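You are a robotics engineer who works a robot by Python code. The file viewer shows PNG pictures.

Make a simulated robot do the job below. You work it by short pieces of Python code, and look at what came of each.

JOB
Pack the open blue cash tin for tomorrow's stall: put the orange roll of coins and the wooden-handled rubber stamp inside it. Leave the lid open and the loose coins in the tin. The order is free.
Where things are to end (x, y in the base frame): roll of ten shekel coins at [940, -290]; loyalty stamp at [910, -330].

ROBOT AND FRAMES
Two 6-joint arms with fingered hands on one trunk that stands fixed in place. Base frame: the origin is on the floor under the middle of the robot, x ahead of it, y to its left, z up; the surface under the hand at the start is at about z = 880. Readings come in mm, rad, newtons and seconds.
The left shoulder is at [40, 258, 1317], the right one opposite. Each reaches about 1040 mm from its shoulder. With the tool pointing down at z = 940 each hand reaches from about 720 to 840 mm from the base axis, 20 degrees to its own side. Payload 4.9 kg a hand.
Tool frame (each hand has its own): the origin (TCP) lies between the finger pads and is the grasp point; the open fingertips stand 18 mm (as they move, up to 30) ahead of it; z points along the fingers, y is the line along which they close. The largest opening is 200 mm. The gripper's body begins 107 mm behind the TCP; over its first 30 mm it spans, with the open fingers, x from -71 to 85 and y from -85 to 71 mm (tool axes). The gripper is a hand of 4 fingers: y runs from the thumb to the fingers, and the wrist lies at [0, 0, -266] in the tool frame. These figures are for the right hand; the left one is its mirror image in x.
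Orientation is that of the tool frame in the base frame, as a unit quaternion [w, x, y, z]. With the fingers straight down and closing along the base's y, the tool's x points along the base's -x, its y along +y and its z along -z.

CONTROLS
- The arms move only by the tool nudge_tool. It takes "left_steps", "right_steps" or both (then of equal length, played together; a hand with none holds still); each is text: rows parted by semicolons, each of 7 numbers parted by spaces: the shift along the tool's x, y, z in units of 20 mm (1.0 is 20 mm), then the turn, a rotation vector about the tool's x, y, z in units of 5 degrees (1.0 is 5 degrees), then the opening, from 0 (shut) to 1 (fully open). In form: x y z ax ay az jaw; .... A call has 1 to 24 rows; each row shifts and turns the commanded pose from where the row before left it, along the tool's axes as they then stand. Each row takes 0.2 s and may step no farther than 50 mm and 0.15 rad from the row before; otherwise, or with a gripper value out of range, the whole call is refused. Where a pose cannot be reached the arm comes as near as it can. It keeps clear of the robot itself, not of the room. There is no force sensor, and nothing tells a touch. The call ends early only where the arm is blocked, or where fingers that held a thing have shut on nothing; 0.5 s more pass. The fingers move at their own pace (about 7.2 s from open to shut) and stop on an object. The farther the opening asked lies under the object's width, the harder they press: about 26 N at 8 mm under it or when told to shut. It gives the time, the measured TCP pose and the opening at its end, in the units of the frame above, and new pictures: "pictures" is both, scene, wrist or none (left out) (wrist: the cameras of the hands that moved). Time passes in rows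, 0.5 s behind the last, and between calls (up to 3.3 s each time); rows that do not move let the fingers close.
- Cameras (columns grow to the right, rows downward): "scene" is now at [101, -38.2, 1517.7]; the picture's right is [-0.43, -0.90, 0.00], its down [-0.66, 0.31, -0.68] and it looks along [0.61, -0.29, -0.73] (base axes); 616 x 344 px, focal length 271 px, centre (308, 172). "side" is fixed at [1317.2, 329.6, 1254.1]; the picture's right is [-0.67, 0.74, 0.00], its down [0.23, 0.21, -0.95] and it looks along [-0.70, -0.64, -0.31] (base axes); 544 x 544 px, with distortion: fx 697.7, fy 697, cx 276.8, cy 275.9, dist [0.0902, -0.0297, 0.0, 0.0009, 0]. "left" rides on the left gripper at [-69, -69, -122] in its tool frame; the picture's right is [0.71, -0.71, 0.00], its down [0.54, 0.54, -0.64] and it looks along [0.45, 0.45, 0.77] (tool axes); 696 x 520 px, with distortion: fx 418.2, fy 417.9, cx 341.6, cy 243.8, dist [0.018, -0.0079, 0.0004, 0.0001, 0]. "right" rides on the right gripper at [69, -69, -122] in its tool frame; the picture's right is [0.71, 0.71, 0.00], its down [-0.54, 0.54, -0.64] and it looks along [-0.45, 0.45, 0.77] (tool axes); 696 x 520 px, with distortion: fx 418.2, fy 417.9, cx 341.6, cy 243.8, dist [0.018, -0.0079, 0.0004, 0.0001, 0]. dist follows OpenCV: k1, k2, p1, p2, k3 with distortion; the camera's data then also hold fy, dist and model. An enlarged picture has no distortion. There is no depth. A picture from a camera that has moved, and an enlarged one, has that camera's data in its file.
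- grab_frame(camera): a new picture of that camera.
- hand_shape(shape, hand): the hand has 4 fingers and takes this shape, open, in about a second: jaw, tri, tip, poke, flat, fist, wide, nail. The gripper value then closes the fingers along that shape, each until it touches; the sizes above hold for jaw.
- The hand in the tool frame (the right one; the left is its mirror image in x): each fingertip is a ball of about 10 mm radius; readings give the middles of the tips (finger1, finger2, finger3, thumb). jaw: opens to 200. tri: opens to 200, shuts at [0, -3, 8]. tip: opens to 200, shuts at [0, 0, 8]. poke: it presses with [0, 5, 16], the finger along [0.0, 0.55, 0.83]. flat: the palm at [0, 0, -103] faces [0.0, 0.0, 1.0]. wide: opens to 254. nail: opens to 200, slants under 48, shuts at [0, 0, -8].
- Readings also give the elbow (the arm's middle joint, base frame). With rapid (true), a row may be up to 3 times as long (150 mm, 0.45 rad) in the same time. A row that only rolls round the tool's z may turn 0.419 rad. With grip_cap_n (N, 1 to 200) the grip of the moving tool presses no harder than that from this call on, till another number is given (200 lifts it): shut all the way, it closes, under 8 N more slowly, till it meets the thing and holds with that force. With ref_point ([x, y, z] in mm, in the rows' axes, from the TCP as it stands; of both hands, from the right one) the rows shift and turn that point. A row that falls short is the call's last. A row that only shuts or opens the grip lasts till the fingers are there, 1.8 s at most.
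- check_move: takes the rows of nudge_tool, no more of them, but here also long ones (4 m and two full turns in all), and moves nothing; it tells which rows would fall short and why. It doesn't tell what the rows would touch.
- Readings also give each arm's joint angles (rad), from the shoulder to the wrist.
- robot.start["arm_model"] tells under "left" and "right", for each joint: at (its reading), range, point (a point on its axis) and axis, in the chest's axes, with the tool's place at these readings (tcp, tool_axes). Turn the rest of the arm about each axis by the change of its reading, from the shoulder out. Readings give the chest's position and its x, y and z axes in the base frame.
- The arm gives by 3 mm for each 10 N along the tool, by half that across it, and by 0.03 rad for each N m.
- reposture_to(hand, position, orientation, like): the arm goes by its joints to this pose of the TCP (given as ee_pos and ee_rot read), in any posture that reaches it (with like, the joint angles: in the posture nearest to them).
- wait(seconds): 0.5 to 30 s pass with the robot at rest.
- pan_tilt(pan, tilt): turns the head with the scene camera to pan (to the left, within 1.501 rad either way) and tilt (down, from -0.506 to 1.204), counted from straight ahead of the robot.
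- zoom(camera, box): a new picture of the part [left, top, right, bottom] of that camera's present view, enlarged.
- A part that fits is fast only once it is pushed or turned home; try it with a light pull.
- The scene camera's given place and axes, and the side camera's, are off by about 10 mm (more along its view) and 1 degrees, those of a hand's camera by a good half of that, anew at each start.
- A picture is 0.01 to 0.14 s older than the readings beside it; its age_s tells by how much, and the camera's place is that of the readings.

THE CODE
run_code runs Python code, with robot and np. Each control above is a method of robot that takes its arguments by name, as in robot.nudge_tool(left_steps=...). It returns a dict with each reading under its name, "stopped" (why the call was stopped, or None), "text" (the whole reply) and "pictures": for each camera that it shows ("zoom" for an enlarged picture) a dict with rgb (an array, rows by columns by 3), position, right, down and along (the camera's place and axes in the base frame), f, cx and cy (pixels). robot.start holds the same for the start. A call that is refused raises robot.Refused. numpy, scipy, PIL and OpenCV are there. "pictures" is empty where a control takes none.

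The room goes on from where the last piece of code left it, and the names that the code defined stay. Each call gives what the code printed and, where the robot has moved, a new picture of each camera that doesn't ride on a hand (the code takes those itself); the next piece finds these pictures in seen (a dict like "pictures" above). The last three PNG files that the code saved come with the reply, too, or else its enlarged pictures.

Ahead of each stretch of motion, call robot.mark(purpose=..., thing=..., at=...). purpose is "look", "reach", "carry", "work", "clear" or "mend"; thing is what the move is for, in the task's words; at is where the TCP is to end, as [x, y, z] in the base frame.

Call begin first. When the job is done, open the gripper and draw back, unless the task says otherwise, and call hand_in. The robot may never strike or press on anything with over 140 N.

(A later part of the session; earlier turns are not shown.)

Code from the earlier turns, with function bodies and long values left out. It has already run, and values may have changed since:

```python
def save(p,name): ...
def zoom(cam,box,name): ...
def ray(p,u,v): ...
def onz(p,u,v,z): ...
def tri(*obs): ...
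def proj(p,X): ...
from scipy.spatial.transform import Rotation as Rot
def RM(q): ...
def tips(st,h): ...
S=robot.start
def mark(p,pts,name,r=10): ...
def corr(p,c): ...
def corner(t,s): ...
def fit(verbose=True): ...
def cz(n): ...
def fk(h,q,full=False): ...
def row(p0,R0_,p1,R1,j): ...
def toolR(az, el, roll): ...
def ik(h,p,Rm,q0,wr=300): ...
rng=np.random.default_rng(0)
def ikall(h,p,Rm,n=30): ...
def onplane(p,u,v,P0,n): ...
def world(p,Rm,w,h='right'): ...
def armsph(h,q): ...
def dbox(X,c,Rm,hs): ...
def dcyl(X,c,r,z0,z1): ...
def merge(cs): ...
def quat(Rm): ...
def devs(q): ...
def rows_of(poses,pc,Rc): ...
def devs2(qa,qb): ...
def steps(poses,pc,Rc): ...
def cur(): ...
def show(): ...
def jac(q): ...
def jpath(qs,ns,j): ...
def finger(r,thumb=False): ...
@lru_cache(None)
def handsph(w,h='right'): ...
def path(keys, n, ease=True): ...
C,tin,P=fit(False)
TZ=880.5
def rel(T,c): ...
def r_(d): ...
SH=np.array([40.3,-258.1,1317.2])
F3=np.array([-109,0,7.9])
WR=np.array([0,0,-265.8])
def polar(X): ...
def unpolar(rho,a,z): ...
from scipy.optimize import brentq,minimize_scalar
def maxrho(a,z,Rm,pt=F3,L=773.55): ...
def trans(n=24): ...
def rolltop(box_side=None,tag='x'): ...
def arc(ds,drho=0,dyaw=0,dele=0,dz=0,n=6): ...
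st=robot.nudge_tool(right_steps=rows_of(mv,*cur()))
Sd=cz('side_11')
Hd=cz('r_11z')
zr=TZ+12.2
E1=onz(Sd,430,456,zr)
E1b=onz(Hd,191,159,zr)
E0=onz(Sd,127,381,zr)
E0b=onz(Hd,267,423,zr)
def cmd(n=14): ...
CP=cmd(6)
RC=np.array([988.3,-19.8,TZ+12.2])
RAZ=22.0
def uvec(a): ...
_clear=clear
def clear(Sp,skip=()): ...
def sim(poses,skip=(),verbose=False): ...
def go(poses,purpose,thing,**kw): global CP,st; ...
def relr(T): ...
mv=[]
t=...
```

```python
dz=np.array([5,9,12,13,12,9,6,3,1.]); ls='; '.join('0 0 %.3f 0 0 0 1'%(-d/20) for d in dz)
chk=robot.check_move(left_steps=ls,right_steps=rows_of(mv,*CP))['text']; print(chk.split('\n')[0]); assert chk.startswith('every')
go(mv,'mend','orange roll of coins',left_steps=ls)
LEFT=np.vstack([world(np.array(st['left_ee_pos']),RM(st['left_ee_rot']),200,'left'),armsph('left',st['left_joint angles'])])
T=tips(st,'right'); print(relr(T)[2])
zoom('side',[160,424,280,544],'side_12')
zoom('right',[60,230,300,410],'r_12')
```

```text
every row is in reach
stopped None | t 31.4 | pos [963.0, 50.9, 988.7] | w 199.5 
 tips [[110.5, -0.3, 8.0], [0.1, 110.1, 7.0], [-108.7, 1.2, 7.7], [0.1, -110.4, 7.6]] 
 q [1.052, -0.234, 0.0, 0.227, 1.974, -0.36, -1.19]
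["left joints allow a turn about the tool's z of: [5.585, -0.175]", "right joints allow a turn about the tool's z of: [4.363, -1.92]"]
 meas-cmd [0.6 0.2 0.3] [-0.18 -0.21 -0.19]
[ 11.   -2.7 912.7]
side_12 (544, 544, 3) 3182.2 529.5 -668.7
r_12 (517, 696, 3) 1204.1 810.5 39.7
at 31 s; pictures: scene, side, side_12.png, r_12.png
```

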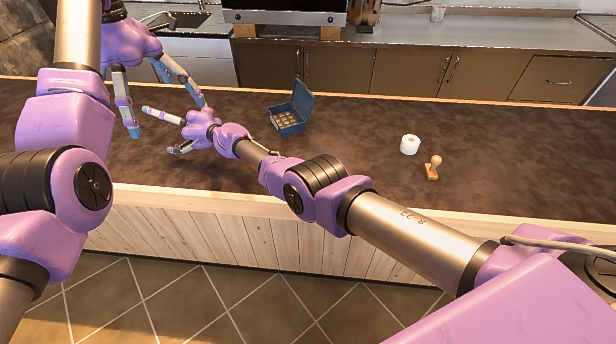

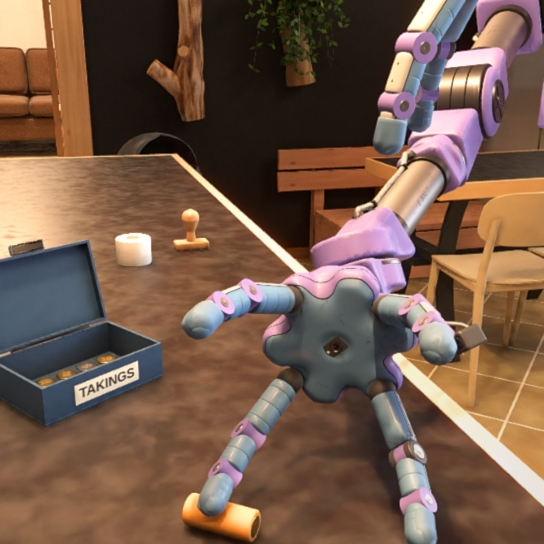

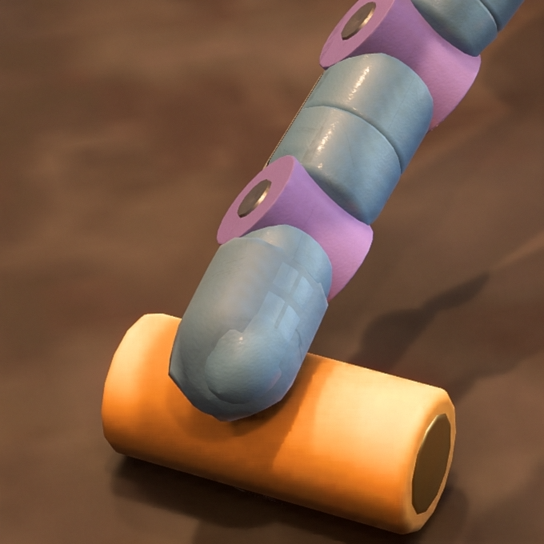

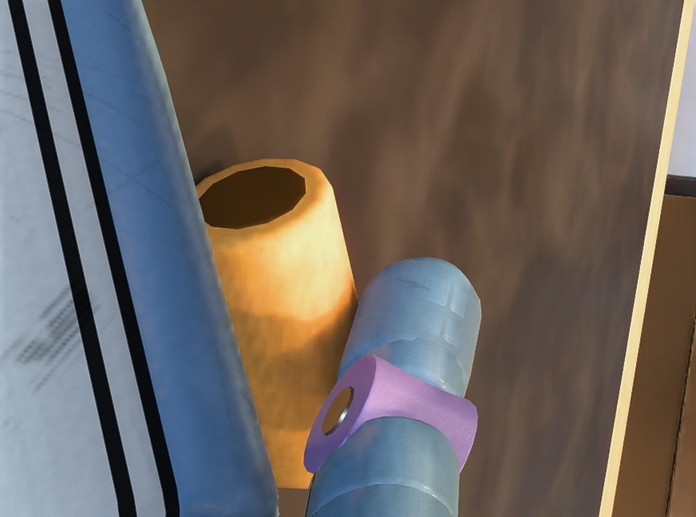

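```python
p,Rm=CP; u=uvec(RAZ)
mv=[(p-u*s+[0,0,z],Rm,1) for s,z in [(2,-.5),(6,-.2),(10,.4),(14,.9),(16,1.0)]]
go(mv,'mend','orange roll of coins')
T=tips(st,'right'); print(relr(T)[2])
zoom('side',[160,424,280,544],'side_13')
zoom('right',[60,230,300,410],'r_13')
```

```text
stopped None | t 32.9 | pos [947.0, 44.5, 989.7] | w 199.5 
 tips [[110.5, -0.3, 8.0], [0.1, 110.1, 7.0], [-107.9, 0.4, 8.1], [0.1, -110.4, 7.6]] 
 q [0.859, -0.239, 0.0, 0.579, 1.422, -0.367, -0.658]
["right joints allow a turn about the tool's z of: [3.665, -2.269]"]
 meas-cmd [-0.6 -0.2  0.3] [-0.35 -0.41 -0.09]
[ -5.7  -1.7 914. ]
side_13 (544, 544, 3) 3182.2 529.5 -668.7
r_13 (517, 696, 3) 1204.1 810.5 39.7
at 33 s; pictures: scene, side, side_13.png, r_13.png
```

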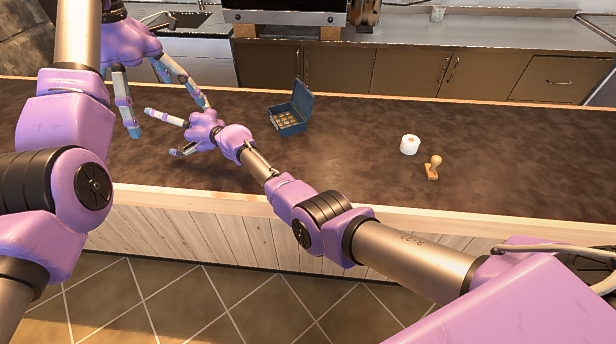

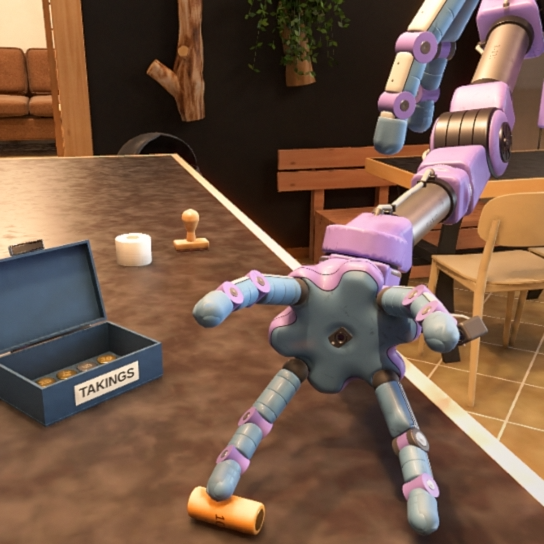

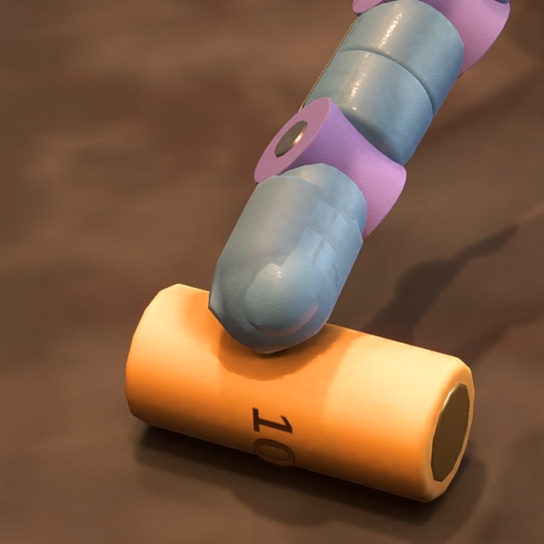

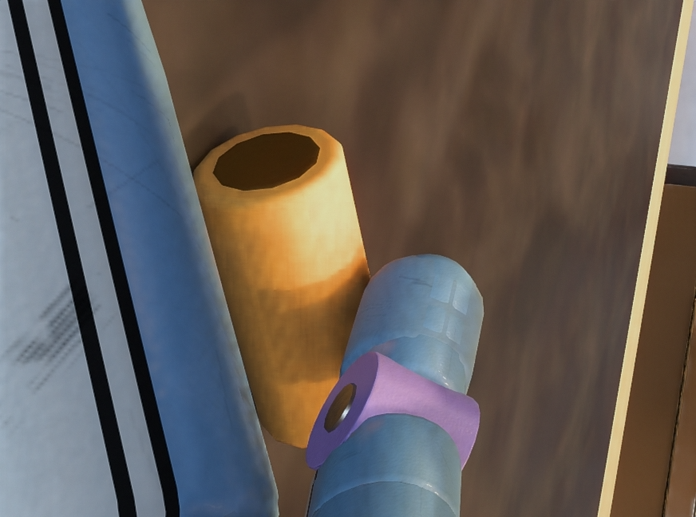

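```python
def setroll(n,e1,e0):
    global RC,RAZ
    a=onz(cz(n),*e1,zr);b=onz(cz(n),*e0,zr); RAZ=np.degrees(np.arctan2(*(a-b)[[1,0]]))-90-.4; RC=a-28.6*uvec(RAZ+90)+[-.4,.3,0]; print('roll',RC,RAZ,polar(RC))
setroll('side_13',(451,433),(152,353)); print(relr(tips(st,'right'))[2])
p,Rm=CP; t0=p+Rm@F3; u=uvec(RAZ); o0=(t0-RC)@u; lat=(t0-RC)@uvec(RAZ+90)
def tp(o,z,R_=None):
    R_=Rm if R_ is None else R_
    t=RC+u*o+lat*uvec(RAZ+90); t[2]=z; return (t-R_@F3,R_,1)
om=brentq(lambda o:np.linalg.norm(tp(o,909.3)[0]+Rm@WR-SH)-773.5,0,40); print(o0,om)
mv=[tp(o0,915),tp(o0+1,919),tp(o0+7,920),tp(om-1,918),tp(om,913),tp(om,910.2),tp(om,909.3)]
L=2*(om-3)
mv+=[tp(om-L*s,909.3+2.6*s) for s in [.08,.24,.42,.6,.78,.92,1]]
ok,_=sim(mv)
assert ok
go(mv,'mend','orange roll of coins')
print(relr(tips(st,'right'))[2])
zoom('side',[170,424,290,544],'side_14')
zoom('right',[60,230,300,410],'r_14')
```

```text
roll [980.445 -21.34  892.7  ] 20.21874346968692 (np.float64(969.4991928089437), np.float64(14.13506137397269))
[  2.2  -3.2 914. ]
2.3773552650282075 17.402055156297234
steps (np.float64(7.3), 0.0) ikerr 0.0 dq [0.07 0.   0.   0.14 0.22 0.02 0.21] qend [ 0.79 -0.24  0.    0.7   1.27 -0.4  -0.49]
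{'table': 18, 'tin': 172, 'lid': 255, 'paper': 460, 'roll': -5.7, 'stamp': 442, 'left': 77}
every row is in reach
stopped None | t 36.0 | pos [934.2, 40.6, 990.8] | w 199.4 
 tips [[110.5, -0.3, 8.0], [0.1, 110.1, 7.0], [-109.9, -0.5, 8.4], [0.1, -110.4, 7.6]] 
 q [0.78, -0.244, 0.0, 0.719, 1.248, -0.398, -0.476]
["right joints allow a turn about the tool's z of: [3.491, -2.443]"]
 meas-cmd [-0.5  0.6  1.5] [-0.4  -0.45 -0.36]
[-11.3  -3.3 913.1]
side_14 (544, 544, 3) 3180.1 484.1 -668.2
r_14 (517, 696, 3) 1204.1 810.5 39.7
at 36 s; pictures: scene, side, side_14.png, r_14.png
```

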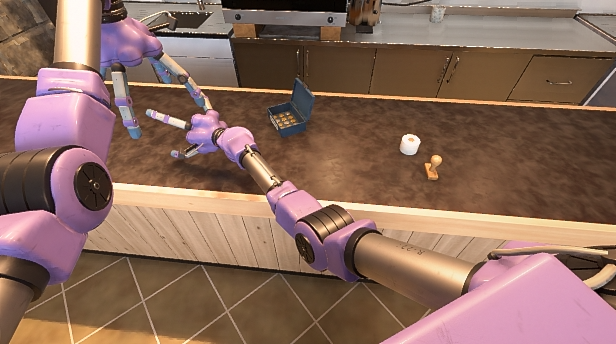

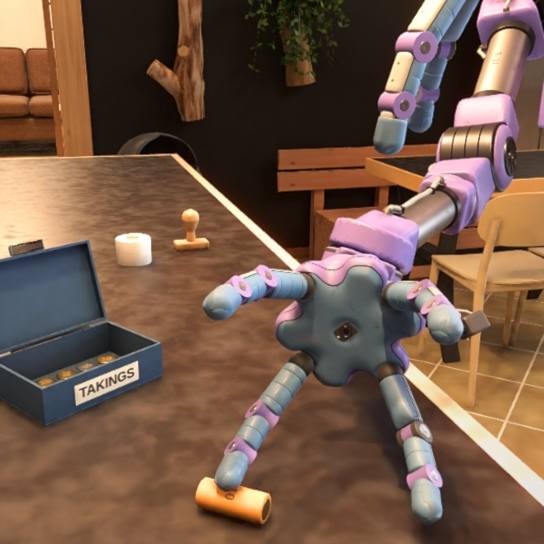

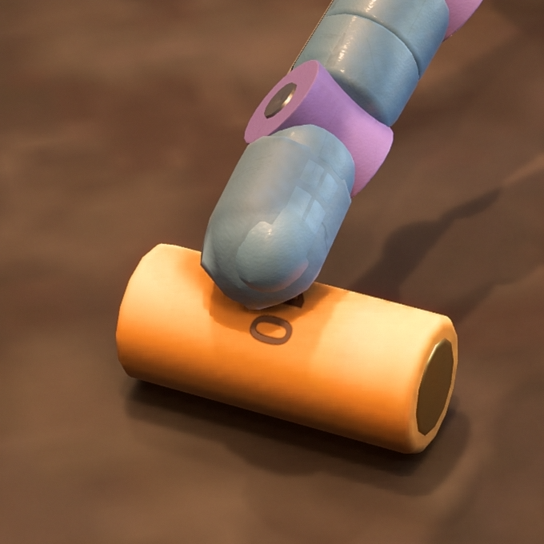

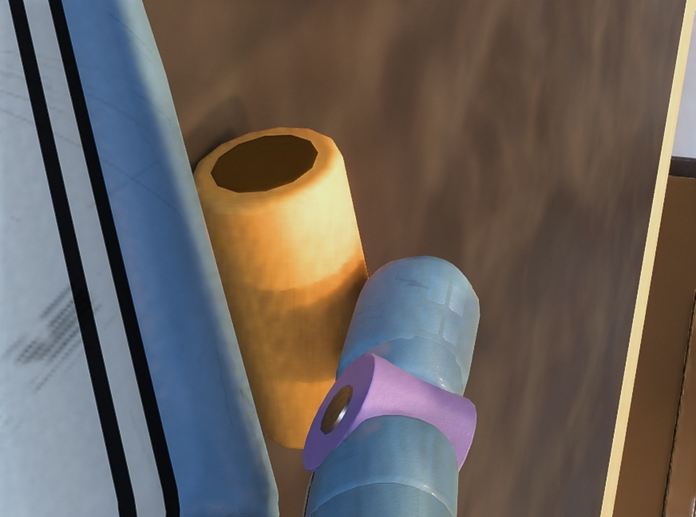

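```python
setroll('side_14',(435,386),(141,309))
p,Rm=CP; t0=p+Rm@F3; u=uvec(RAZ); o0=(t0-RC)@u; lat=(t0-RC)@uvec(RAZ+90)
om=min(28,brentq(lambda o:np.linalg.norm(tp(o,907.5)[0]+Rm@WR-SH)-773.3,0,50)); print(o0,om)
mv=[tp(o0,915),tp(o0+2,919),tp(o0+11,920),tp(om-5,918.5),tp(om-1,915),tp(om,910.5),tp(om,908),tp(om,907.4)]
L=2*(om-3)
mv+=[tp(om-L*s,907.4+4.4*s) for s in [.06,.18,.33,.5,.67,.82,.94,1]]
ok,_=sim(mv)
assert ok
go(mv,'mend','orange roll of coins')
print(relr(tips(st,'right'))[2])
zoom('side',[185,410,305,530],'side_15')
zoom('right',[60,230,300,410],'r_15')
```

```text
roll [967.583 -26.459 892.7  ] 20.156083019220667 (np.float64(955.7779414754568), np.float64(14.025772490327734))
2.439819475314963 28
steps (np.float64(9.7), 0.0) ikerr 0.0 dq [0.07 0.   0.   0.12 0.17 0.02 0.17] qend [ 0.67 -0.25  0.    0.89  1.11 -0.46 -0.3 ]
{'table': 16, 'tin': 172, 'lid': 254, 'paper': 458, 'roll': -6.9, 'stamp': 440, 'left': 78}
every row is in reach
stopped None | t 39.8 | pos [909.1, 31.0, 991.0] | w 199.4 
 tips [[110.5, -0.3, 8.0], [0.1, 110.1, 7.0], [-109.1, 0.6, 8.9], [0.1, -110.4, 7.6]] 
 q [0.667, -0.248, 0.0, 0.906, 1.087, -0.461, -0.293]
["right joints allow a turn about the tool's z of: [3.316, -2.618]"]
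 meas-cmd [-2.6 -0.6  1.8] [-0.33 -0.39 -0.29]
[-23.6  -3.3 914.4]
side_15 (544, 544, 3) 3175.8 416.1 -604.5
r_15 (517, 696, 3) 1204.1 810.5 39.7
at 40 s; pictures: scene, side, side_15.png, r_15.png
```

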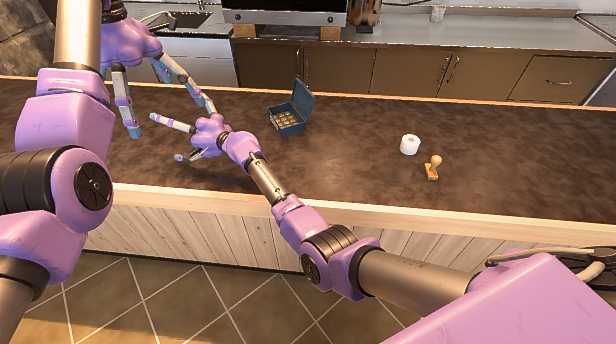

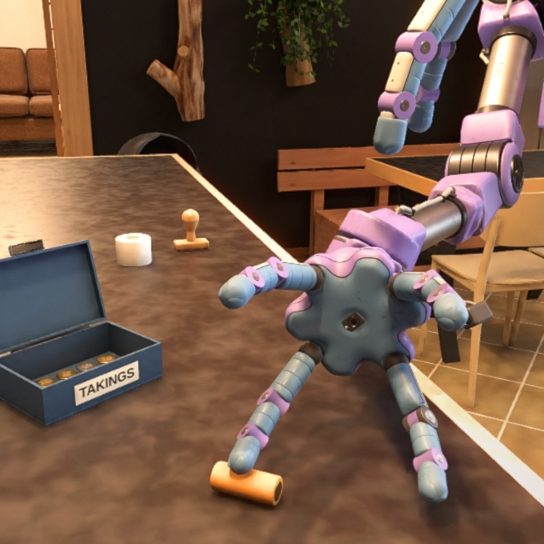

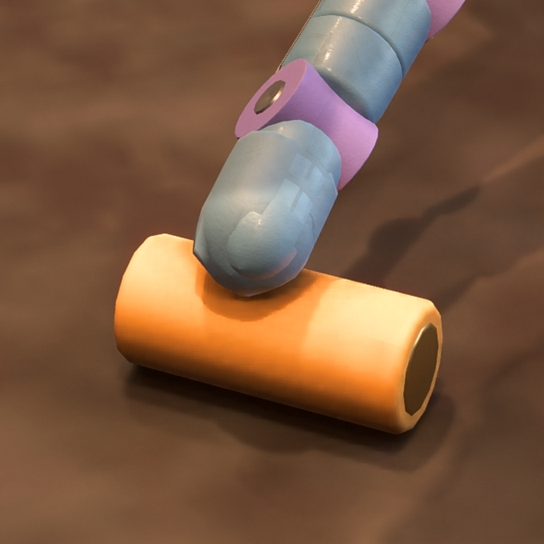

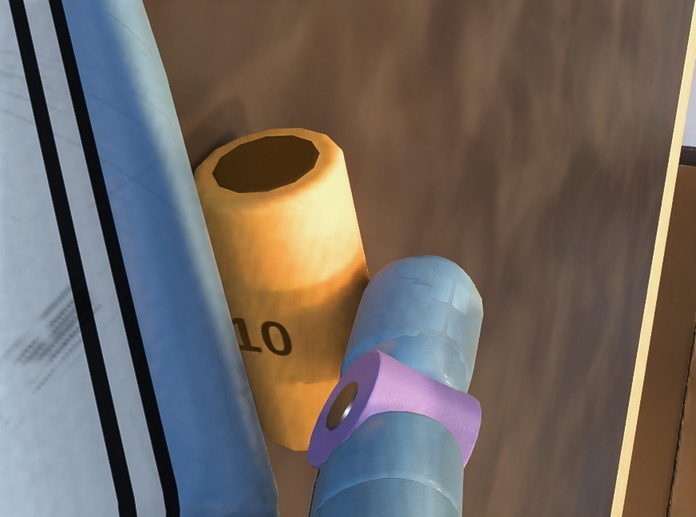

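```python
setroll('side_15',(421,369),(141,298))
def pin(w): return np.array([-(w/2+10)/2,-(w/2+10)/2,8.2])
for el in [36,37,38,39,40]:
    RE=toolR(RAZ,el,135); p=RC+[0,0,3]-1.0*uvec(RAZ)-RE@pin(89); print(el,np.linalg.norm(p+RE@WR-SH))
RE=toolR(RAZ,37.5,135); pE=RC+[0,0,3]-1.0*uvec(RAZ)-RE@pin(89)
p,Rm=CP; m0=p+Rm@pin(199); m1=pE+RE@pin(108)+[0,0,22]
from scipy.spatial.transform import Slerp
sl=Slerp([0,1],Rot.from_matrix([Rm,RE]))
mv=[(p+[0,0,3],Rm,1),(p+[0,0,9],Rm,1)]
for s in np.linspace(0,1,17)[1:]:
    e=.35*s+.65*(3*s*s-2*s**3); w=199+(108-199)*e; R_=sl(e).as_matrix(); m=m0+(m1-m0)*e; m[2]=np.interp(s,[0,.15,.75,1],[922,928,926,m1[2]])
    mv.append((m-R_@pin(w),R_,w/200))
ok,cl=sim(mv,verbose=True)
```

```text
roll [943.799 -35.156 892.7  ] 19.935669045248638 (np.float64(930.5985423321922), np.float64(13.861205409051163))
36 767.0731592390572
37 769.2569409910119
38 771.538507020369
39 773.9163006741217
40 776.3887169409402
[911.7  31.6 992.2] [ 0.67 -0.25  0.    0.9   1.09 -0.47 -0.28] 0.0 {'table': 23, 'tin': 181, 'lid': 262, 'paper': 459, 'roll': -1.1, 'stamp': 441, 'left': 91}
[911.7  31.6 998.2] [ 0.67 -0.25  0.    0.92  1.06 -0.48 -0.25] 0.0 {'table': 29, 'tin': 182, 'lid': 264, 'paper': 460, 'roll': 4.8, 'stamp': 441, 'left': 85}
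[ 913.5   30.  1001.3] [ 0.68 -0.25  0.    0.93  1.   -0.49 -0.18] 0.0 {'table': 34, 'tin': 183, 'lid': 264, 'paper': 461, 'roll': 9.2, 'stamp': 442, 'left': 79}
[ 916.1   27.7 1002.4] [ 0.69 -0.25  0.    0.93  0.93 -0.5  -0.1 ] 0.0 {'table': 36, 'tin': 182, 'lid': 264, 'paper': 461, 'roll': 11.6, 'stamp': 442, 'left': 73}
[ 919.3   24.8 1001.4] [ 0.7  -0.25  0.    0.92  0.85 -0.52 -0.02] 0.0 {'table': 36, 'tin': 178, 'lid': 264, 'paper': 462, 'roll': 11.9, 'stamp': 442, 'left': 67}
[923.   21.2 998.9] [ 0.71 -0.25  0.    0.91  0.78 -0.53  0.07] 0.0 {'table': 36, 'tin': 174, 'lid': 263, 'paper': 461, 'roll': 11.7, 'stamp': 442, 'left': 61}
[926.9  17.2 996.2] [ 0.73 -0.24  0.    0.9   0.71 -0.55  0.16] 0.0 {'table': 36, 'tin': 169, 'lid': 262, 'paper': 462, 'roll': 11.5, 'stamp': 442, 'left': 55}
[931.   12.7 993.1] [ 0.75 -0.24  0.    0.88  0.63 -0.58  0.24] 0.0 {'table': 36, 'tin': 164, 'lid': 261, 'paper': 462, 'roll': 11.3, 'stamp': 442, 'left': 49}
[935.2   7.9 989.9] [ 0.78 -0.24  0.    0.86  0.57 -0.61  0.33] 0.0 {'table': 35, 'tin': 160, 'lid': 259, 'paper': 462, 'roll': 10.9, 'stamp': 442, 'left': 43}
[939.2   2.9 986.6] [ 0.81 -0.24  0.    0.83  0.51 -0.64  0.4 ] 0.0 {'table': 35, 'tin': 155, 'lid': 255, 'paper': 462, 'roll': 10.6, 'stamp': 442, 'left': 37}
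[942.9  -2.3 983.2] [ 0.83 -0.23  0.    0.8   0.46 -0.67  0.47] 0.0 {'table': 35, 'tin': 151, 'lid': 250, 'paper': 463, 'roll': 10.7, 'stamp': 443, 'left': 32}
[946.4  -7.4 979.9] [ 0.86 -0.23  0.    0.77  0.42 -0.7   0.53] 0.0 {'table': 35, 'tin': 147, 'lid': 246, 'paper': 463, 'roll': 10.7, 'stamp': 444, 'left': 28}
[949.6 -12.3 976.8] [ 0.9  -0.23  0.    0.73  0.39 -0.73  0.59] 0.0 {'table': 35, 'tin': 143, 'lid': 243, 'paper': 463, 'roll': 11.3, 'stamp': 445, 'left': 25}
[952.3 -17.  973.9] [ 0.93 -0.22  0.    0.68  0.36 -0.75  0.63] 0.0 {'table': 35, 'tin': 140, 'lid': 239, 'paper': 464, 'roll': 12.4, 'stamp': 446, 'left': 23}
[954.6 -21.2 968.1] [ 0.96 -0.22  0.    0.63  0.34 -0.75  0.66] 0.0 {'table': 32, 'tin': 137, 'lid': 236, 'paper': 465, 'roll': 10.7, 'stamp': 447, 'left': 24}
[956.5 -24.8 962.7] [ 0.99 -0.22  0.    0.58  0.32 -0.76  0.68] 0.0 {'table': 28, 'tin': 134, 'lid': 233, 'paper': 465, 'roll': 9.6, 'stamp': 448, 'left': 25}
[957.9 -27.7 957.7] [ 1.02 -0.21  0.    0.53  0.31 -0.75  0.7 ] 0.0 {'table': 25, 'tin': 131, 'lid': 231, 'paper': 466, 'roll': 8.8, 'stamp': 449, 'left': 27}
[958.8 -29.7 953.3] [ 1.04 -0.21  0.    0.48  0.3  -0.74  0.71] 0.0 {'table': 21, 'tin': 130, 'lid': 230, 'paper': 466, 'roll': 8.1, 'stamp': 450, 'left': 29}
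steps (np.float64(7.5), 0.045) ikerr 0.0 dq [0.03 0.   0.   0.05 0.08 0.03 0.09] qend [ 1.04 -0.21  0.    0.48  0.3  -0.74  0.71]
{'table': 21, 'tin': 130, 'lid': 230, 'paper': 459, 'roll': -1.1, 'stamp': 441, 'left': 23}
every row is in reach
at 40 s; pictures: scene, side
```

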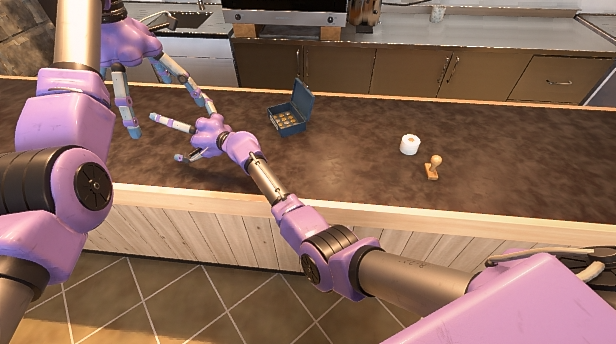

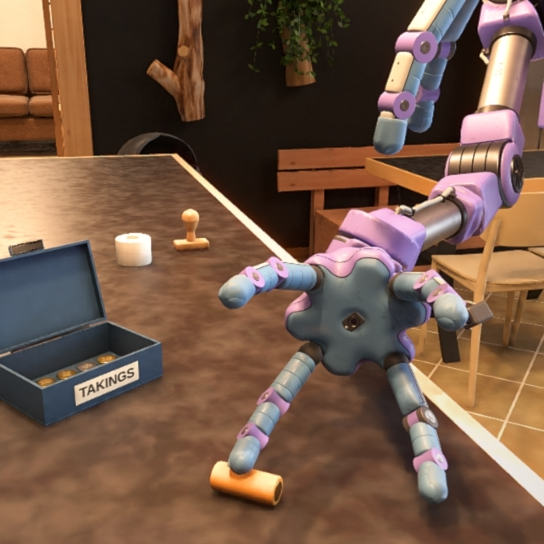

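```python
go(mv,'reach','orange roll of coins',grip_cap_n=10)
T=tips(st,'right'); print(relr(T)[2:])
zoom('side',[175,395,315,535],'side_16'); mark(cz('side_16'),T,'side_16.png')
zoom('right',[100,70,420,310],'r_16'); mark(cz('r_16'),T,'r_16.png')
```

```text
stopped None | t 43.9 | pos [957.5, -30.0, 955.0] | w 105.8 
 tips [[62.2, 0.0, 8.3], [-0.2, 63.3, 7.9], [-62.1, 0.1, 8.2], [0.4, -61.6, 7.9]] 
 q [1.04, -0.211, 0.0, 0.489, 0.307, -0.744, 0.7]
["right joints allow a turn about the tool's z of: [2.269, -3.665]"]
 meas-cmd [-1.3 -0.3  1.7] [ 0.21 -0.03  0.2 ]
[[ -5.3 -43.7 915.1]
 [ -5.5  44.1 916. ]]
side_16 (544, 544, 3) 2722.4 395.5 -459.8
r_16 (517, 696, 3) 902.6 522.8 374.2
at 44 s; pictures: scene, side, side_16.png, r_16.png
```

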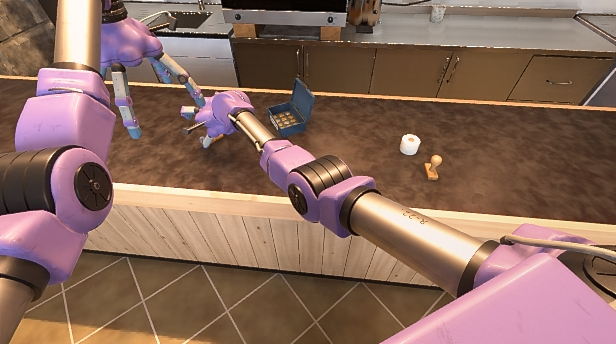

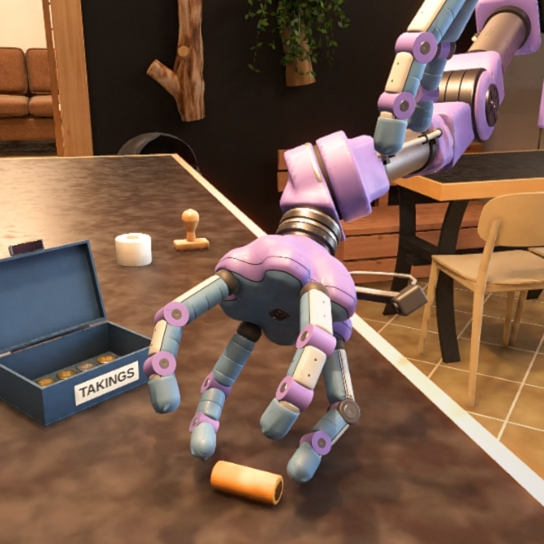

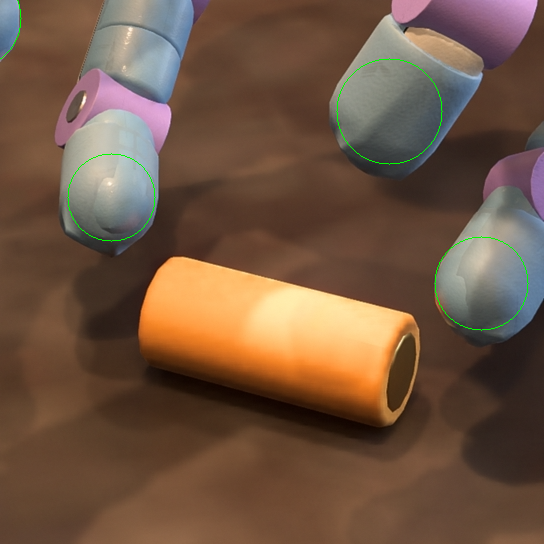

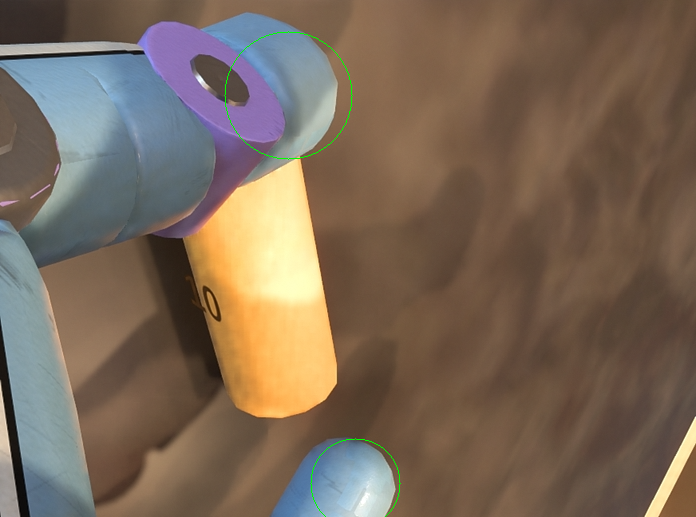

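```python
setroll('side_16',(401,373),(160,312)); print(relr(T)[2:])
up=np.array([0,0,1.])
mv=[(pE+up*z,RE,j) for z,j in [(19,.54),(14,.54),(9,.54),(5,.54),(3,.54),(2,.51),(0.5,.48),(0.5,.39)]]
ok,cl=sim(mv); assert ok
go(mv,'reach','orange roll of coins',grip_cap_n=10)
T=tips(st,'right'); print(relr(T)[2:])
zoom('side',[175,395,315,535],'side_17')
zoom('right',[100,70,420,310],'r_17')
```

```text
roll [943.163 -35.36  892.7  ] 19.950004162239175 (np.float64(929.9329416154908), np.float64(13.85833934749386))
[[ -4.7 -43.8 915.1]
 [ -4.8  44.  916. ]]
steps (np.float64(5.0), 0.0) ikerr 0.0 dq [0.01 0.   0.   0.03 0.   0.02 0.01] qend [ 1.08 -0.21  0.    0.36  0.3  -0.64  0.66]
{'table': 2, 'tin': 129, 'lid': 230, 'paper': 464, 'roll': -4.5, 'stamp': 449, 'left': 30}
every row is in reach
stopped None | t 46.9 | pos [957.8, -29.3, 932.3] | w 75.4 
 tips [[38.2, 0.5, 4.7], [0.2, 38.2, 5.2], [-50.3, 4.0, 8.2], [-0.2, -47.9, 8.3]] 
 q [1.065, -0.208, 0.0, 0.389, 0.304, -0.656, 0.658]
["right joints allow a turn about the tool's z of: [2.269, -3.665]"]
 meas-cmd [-1.   0.4  0.5] [0.06 0.   0.14]
[[  2.5 -37.7 901.3]
 [  1.6  34.4 900.3]]
side_17 (544, 544, 3) 2722.4 395.5 -459.8
r_17 (517, 696, 3) 902.6 522.8 374.2
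at 47 s; pictures: scene, side, side_17.png, r_17.png
```

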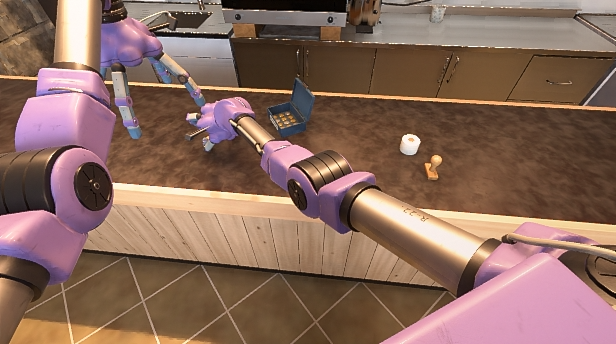

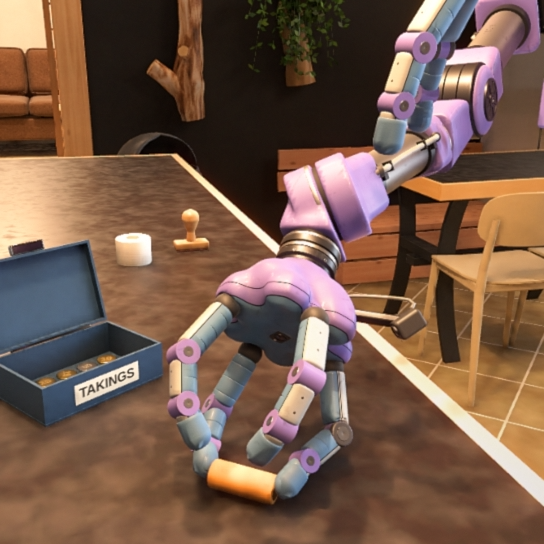

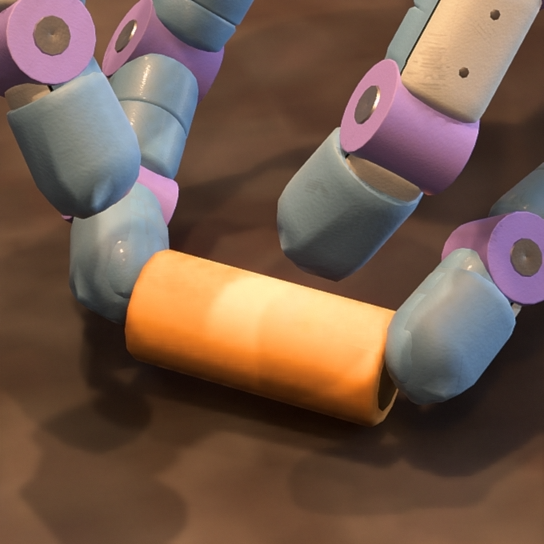

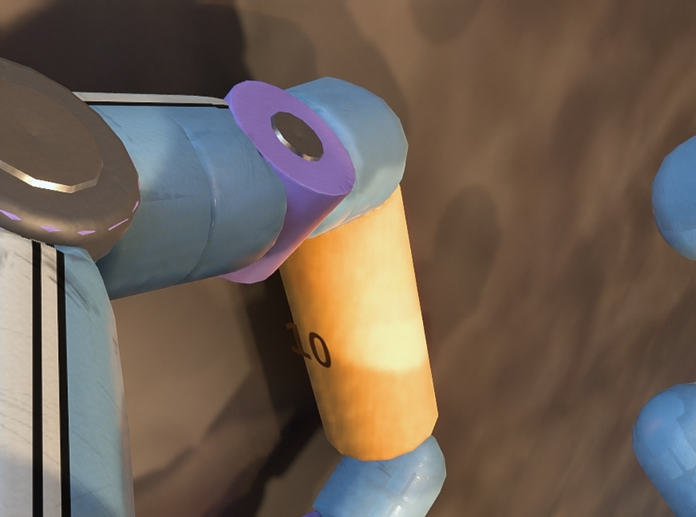

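```python
PINE=np.array(st['right_fingertips'])[2:].mean(0); p,Rm=CP; m0=p+Rm@PINE; print(PINE,m0)
mv=[(p+np.array(d),Rm,.39) for d in [(0,0,3),(-1,-2,8),(-4,-8,13),(-9,-17,16),(-14,-27,17)]]
ok,cl=sim(mv,skip=['roll']); assert ok
go(mv,'carry','orange roll of coins')
zoom('side',[165,370,305,510],'side_18')
zoom('right',[100,70,420,310],'r_18')
```

```text
[-25.25 -21.95   8.25] [946.645 -36.605 900.265]
steps (np.float64(11.2), 0.0) ikerr 0.0 dq [0.05 0.01 0.   0.09 0.02 0.06 0.01] qend [ 0.92 -0.19  0.    0.69  0.36 -0.85  0.7 ]
{'table': 8, 'tin': 111, 'lid': 211, 'paper': 444, 'stamp': 427, 'left': 38}
every row is in reach
stopped None | t 48.4 | pos [941.4, -57.4, 947.6] | w 78.9 
 tips [[46.0, -0.6, 6.7], [0.0, 47.1, 7.6], [-53.3, 1.2, 7.0], [0.5, -50.4, 9.1]] 
 q [0.906, -0.185, 0.0, 0.721, 0.365, -0.867, 0.698]
["right joints allow a turn about the tool's z of: [2.269, -3.665]"]
 meas-cmd [-3.4 -0.7 -1.2] [ 0.21 -0.03  0.2 ]
side_18 (544, 544, 3) 2719.2 434.1 -363.2
r_18 (517, 696, 3) 902.6 522.8 374.2
at 48 s; pictures: scene, side, side_18.png, r_18.png
```

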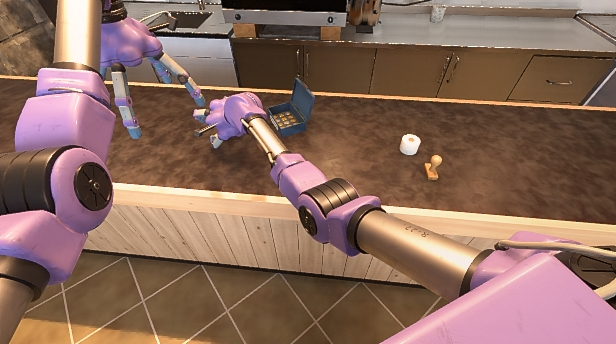

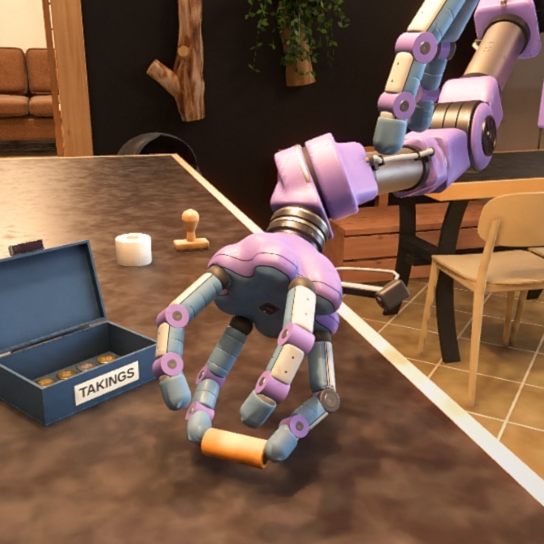

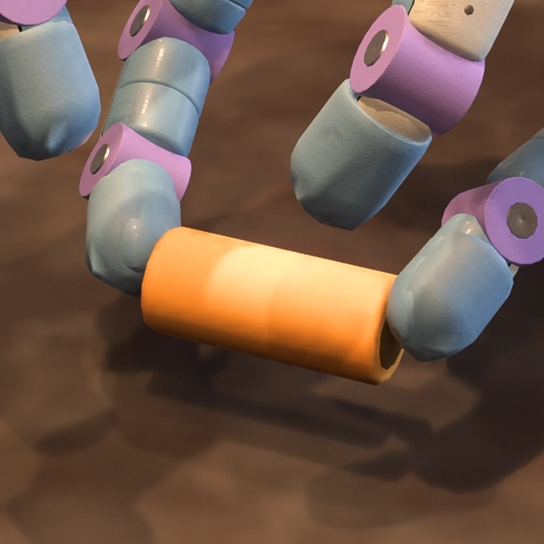

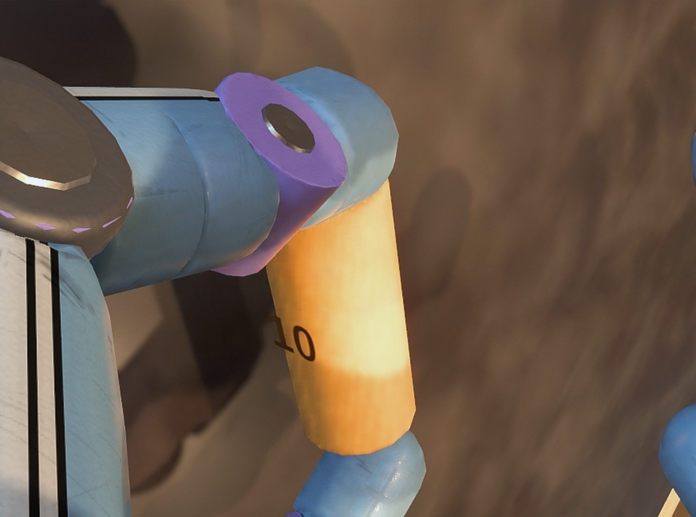

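```python
CP=cmd(4)
PINE=np.array(st['right_fingertips'])[2:].mean(0); p,Rm=CP; m0=p+Rm@PINE; print(m0)
RV=toolR(45,90,135)
def ppath(keys,n,ref,ease=True): return [(m-R_@ref,R_,j) for m,R_,j in path(keys,n,ease)]
mv=ppath([(m0,Rm,.35),([870,-135,917],toolR(27,54,135),.35),([765,-185,912],RV,.35)],20,PINE)
ok,cl=sim(mv,skip=['roll'],verbose=True)
```

```text
cmd-meas [2.5 0.9 1.5] [-0.23 -0.03 -0.23] rms 0.11
[929.774 -63.031 915.62 ]
[940.6 -61.8 949. ] [ 0.91 -0.18  0.    0.72  0.37 -0.9   0.7 ] 0.0 {'table': 24, 'tin': 108, 'lid': 208, 'paper': 441, 'stamp': 424, 'left': 49}
[935.9 -69.  948.8] [ 0.91 -0.17  0.    0.75  0.4  -0.95  0.71] 0.0 {'table': 25, 'tin': 101, 'lid': 200, 'paper': 437, 'stamp': 419, 'left': 53}
[930.  -77.9 948.5] [ 0.9  -0.16  0.    0.77  0.43 -1.02  0.71] 0.0 {'table': 26, 'tin': 91, 'lid': 191, 'paper': 431, 'stamp': 414, 'left': 59}
[923.  -87.9 948. ] [ 0.9  -0.14  0.    0.79  0.46 -1.09  0.71] 0.0 {'table': 27, 'tin': 81, 'lid': 181, 'paper': 425, 'stamp': 407, 'left': 66}
[915.2 -98.5 947.4] [ 0.9  -0.13  0.    0.81  0.5  -1.17  0.72] 0.0 {'table': 28, 'tin': 71, 'lid': 170, 'paper': 419, 'stamp': 401, 'left': 74}
[ 906.7 -108.7  946.6] [ 0.91 -0.12  0.    0.83  0.54 -1.26  0.73] 0.0 {'table': 29, 'tin': 61, 'lid': 159, 'paper': 413, 'stamp': 396, 'left': 82}
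[ 897.6 -117.8  945.5] [ 0.91 -0.1   0.    0.83  0.57 -1.34  0.74] 0.0 {'table': 29, 'tin': 53, 'lid': 150, 'paper': 409, 'stamp': 391, 'left': 89}
[ 888.1 -124.6  944.2] [ 0.93 -0.1   0.    0.83  0.6  -1.42  0.75] 0.0 {'table': 28, 'tin': 47, 'lid': 143, 'paper': 407, 'stamp': 390, 'left': 94}
[ 878.2 -130.5  942.5] [ 0.95 -0.09  0.    0.81  0.61 -1.5   0.76] 0.0 {'table': 28, 'tin': 44, 'lid': 137, 'paper': 408, 'stamp': 391, 'left': 94}
[ 868.1 -136.3  940.6] [ 0.97 -0.09  0.    0.79  0.62 -1.58  0.76] 0.0 {'table': 27, 'tin': 41, 'lid': 133, 'paper': 410, 'stamp': 393, 'left': 92}
[ 858.  -141.7  938.4] [ 0.99 -0.09  0.    0.77  0.63 -1.65  0.77] 0.0 {'table': 26, 'tin': 39, 'lid': 129, 'paper': 412, 'stamp': 395, 'left': 91}
[ 847.9 -146.6  936.1] [ 1.01 -0.09  0.    0.74  0.64 -1.72  0.77] 0.0 {'table': 26, 'tin': 38, 'lid': 126, 'paper': 416, 'stamp': 399, 'left': 90}
[ 838.  -150.7  933.7] [ 1.03 -0.1   0.    0.7   0.64 -1.78  0.77] 0.0 {'table': 25, 'tin': 38, 'lid': 124, 'paper': 419, 'stamp': 403, 'left': 90}
[ 828.6 -154.   931.3] [ 1.05 -0.1   0.    0.67  0.64 -1.83  0.78] 0.0 {'table': 24, 'tin': 39, 'lid': 124, 'paper': 416, 'stamp': 408, 'left': 90}
[ 819.7 -156.4  928.9] [ 1.08 -0.1   0.    0.63  0.63 -1.87  0.78] 0.0 {'table': 24, 'tin': 42, 'lid': 124, 'paper': 412, 'stamp': 413, 'left': 89}
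[ 811.6 -158.   926.6] [ 1.1  -0.11  0.    0.58  0.63 -1.91  0.77] 0.0 {'table': 23, 'tin': 45, 'lid': 125, 'paper': 410, 'stamp': 418, 'left': 85}
[ 804.3 -158.8  924.5] [ 1.12 -0.12  0.    0.54  0.62 -1.93  0.77] 0.0 {'table': 22, 'tin': 49, 'lid': 127, 'paper': 408, 'stamp': 423, 'left': 81}
[ 798.1 -159.   922.6] [ 1.14 -0.12  0.    0.5   0.61 -1.95  0.77] 0.0 {'table': 22, 'tin': 53, 'lid': 129, 'paper': 407, 'stamp': 428, 'left': 77}
[ 793.2 -158.9  921.1] [ 1.16 -0.13  0.    0.46  0.6  -1.96  0.77] 0.0 {'table': 21, 'tin': 56, 'lid': 131, 'paper': 407, 'stamp': 433, 'left': 74}
[ 789.6 -158.6  920. ] [ 1.18 -0.13  0.    0.43  0.59 -1.96  0.76] 0.0 {'table': 21, 'tin': 58, 'lid': 132, 'paper': 407, 'stamp': 436, 'left': 71}
steps (np.float64(13.4), 0.071) ikerr 0.0 dq [0.02 0.01 0.   0.04 0.04 0.08 0.01] qend [ 1.18 -0.13  0.    0.43  0.59 -1.96  0.76]
{'table': 21, 'tin': 38, 'lid': 124, 'paper': 407, 'stamp': 390, 'left': 49}
every row is in reach
at 48 s; pictures: scene, side
```

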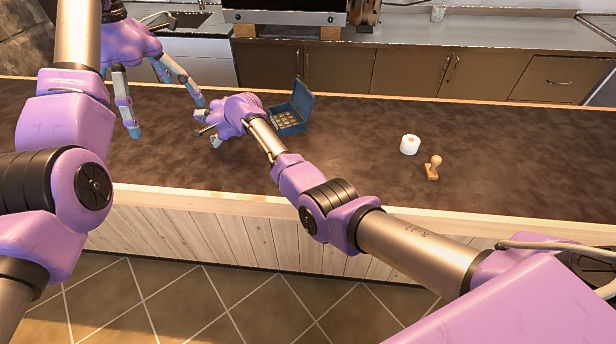

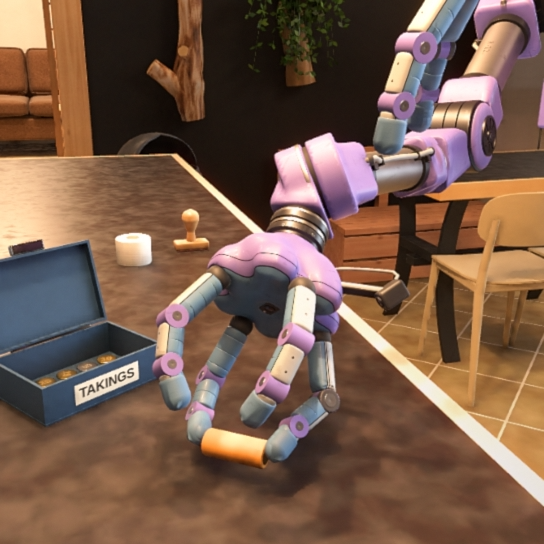

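```python
mv=ppath([(m0,Rm,.35),([865,-130,917],toolR(27,54,135),.35),([755,-180,910],RV,.35)],20,PINE)
ok,cl=sim(mv,skip=['roll']); assert ok
go(mv,'carry','orange roll of coins')
T=tips(st,'right'); print(T)
sd=corr(S['pictures']['side'],C['side']); sc=corr(S['pictures']['scene'],C['scene'])
def zside(X,name,h=65):
    u,v=proj(sd,X); u=np.clip(u,h,544-h);v=np.clip(v,h,544-h); return zoom('side',[int(u-h),int(v-h),int(u+h),int(v+h)],name)
def zscene(X,name,h=30):
    u,v=proj(sc,X); return zoom('scene',[int(u-1.79*h),int(v-h),int(u+1.79*h),int(v+h)],name)
zside(T[2:].mean(0),'side_19'); zscene(T[2:].mean(0),'sc_19')
zoom('right',[100,70,420,310],'r_19');
```

```text
steps (np.float64(13.3), 0.071) ikerr 0.0 dq [0.02 0.01 0.   0.03 0.04 0.09 0.01] qend [ 1.1  -0.14  0.    0.57  0.62 -2.05  0.81]
{'table': 19, 'tin': 45, 'lid': 131, 'paper': 408, 'stamp': 392, 'left': 49}
every row is in reach
stopped None | t 52.8 | pos [779.4, -153.1, 916.9] | w 74.3 
 tips [[35.1, 0.1, 4.2], [-0.4, 35.2, 4.1], [-49.8, 3.5, 7.4], [0.5, -47.6, 8.7]] 
 q [1.089, -0.143, 0.0, 0.578, 0.625, -2.051, 0.81]
["right joints allow a turn about the tool's z of: [2.094, -3.665]"]
 meas-cmd [-0.2  0.5 -1.1] [ 0.24 -0.24  0.08]
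[[ 779.468 -117.982  912.849]
 [ 814.618 -153.433  912.948]
 [ 783.002 -202.863  909.304]
 [ 731.837 -152.63   908.   ]]
side_19 (544, 544, 3) 2922.5 292.1 -37.7
sc_19 (344, 616, 3) 1555.8 545.9 275.2
r_19 (517, 696, 3) 902.6 522.8 374.2
at 53 s; pictures: scene, side, side_19.png, sc_19.png, r_19.png
```

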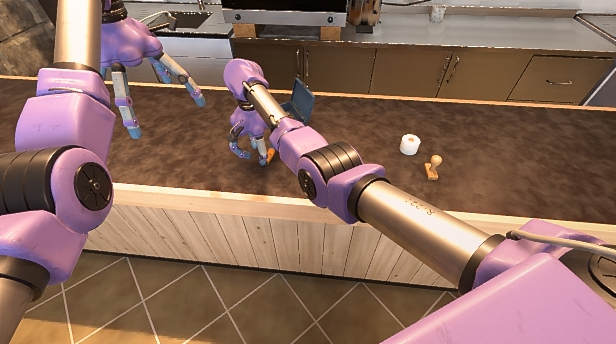

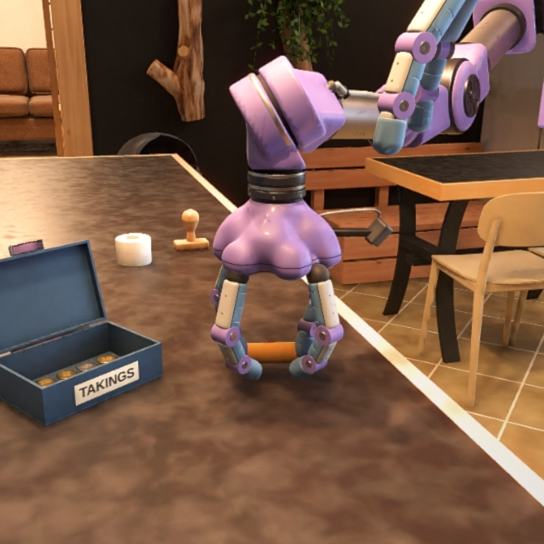

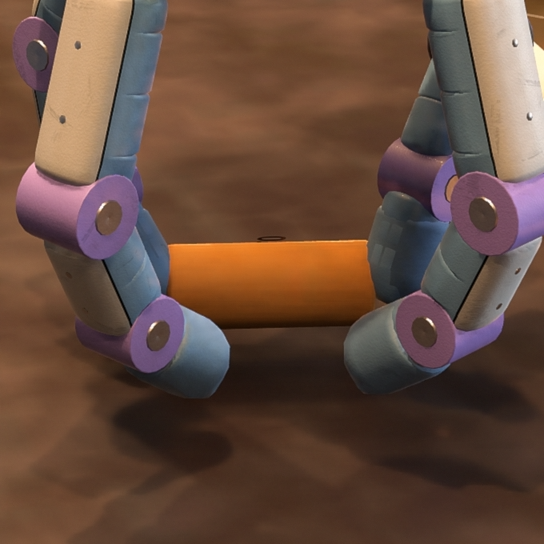

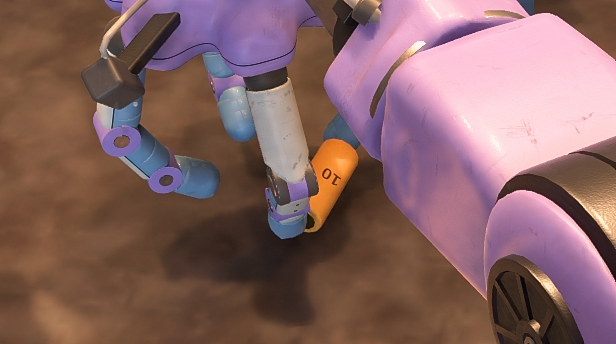

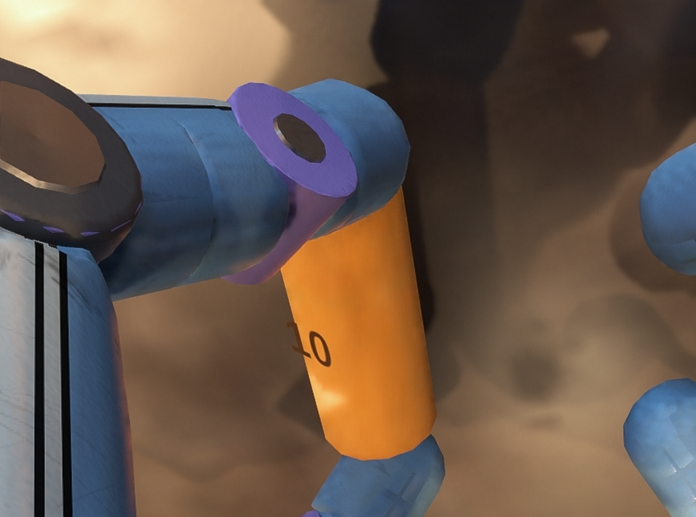

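```python
def plane(p,a,b):
    o,d1=ray(p,*a);_,d2=ray(p,*b);n=np.cross(d1,d2);n/=np.linalg.norm(n);return n,n@o
PL=[plane(cz('side_19'),(175,286.5),(365,282.5)),plane(cz('r_19'),(347,258),(380,425)),plane(cz('sc_19'),(341,154),(317,195))]
mid=T[2:].mean(0); ax=uvec(135)
X=np.linalg.lstsq(np.array([n for n,_ in PL]+[ax]),np.array([d for _,d in PL]+[ax@mid]),rcond=None); print(X[0],X[1],mid)
drop=X[0][2]-892.7+.7; print(drop); assert 8<drop<18
p,Rm=CP; u=uvec(45)
mv=[(p-up*drop*s,Rm,.35) for s in [.25,.55,.8,.95,1]]+[(p-up*drop+u*1,Rm,.42),(p-up*drop+u*3,Rm,.47),(p-up*drop+u*6,Rm,.52),(p-up*drop+u*6,Rm,.53)]
ok,cl=sim(mv,skip=['roll']); assert ok
go(mv,'carry','orange roll of coins')
T=tips(st,'right'); print(T)
zside(T[2:].mean(0),'side_20'); zscene(T[2:].mean(0),'sc_20')
zoom('right',[100,70,420,310],'r_20');
```

```text
[ 753.372 -181.804  903.063] [0.78] [ 757.419 -177.747  908.652]
11.062717480666333
steps (np.float64(3.3), 0.0) ikerr 0.0 dq [0.02 0.   0.   0.04 0.01 0.03 0.01] qend [ 1.14 -0.15  0.    0.46  0.58 -1.96  0.77]
{'table': 8, 'tin': 60, 'lid': 132, 'paper': 403, 'stamp': 430, 'left': 62}
every row is in reach
stopped None | t 55.6 | pos [783.3, -148.5, 907.7] | w 104.7 
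 tips [[62.4, 0.5, 7.4], [-0.1, 62.1, 8.2], [-61.4, 0.0, 7.9], [-0.1, -62.0, 7.6]] 
 q [1.124, -0.148, 0.0, 0.489, 0.585, -1.974, 0.778]
["right joints allow a turn about the tool's z of: [2.094, -3.665]"]
 meas-cmd [-0.5  0.9  0.7] [ 0.24 -0.24 -0.  ]
[[ 783.831  -86.069  900.567]
 [ 845.434 -148.566  899.763]
 [ 783.334 -209.866  899.54 ]
 [ 721.333 -148.567  899.837]]
side_20 (544, 544, 3) 2922.5 283.6 -62.8
sc_20 (344, 616, 3) 1555.8 540.2 258.0
r_20 (517, 696, 3) 902.6 522.8 374.2
at 56 s; pictures: scene, side, side_20.png, sc_20.png, r_20.png
```

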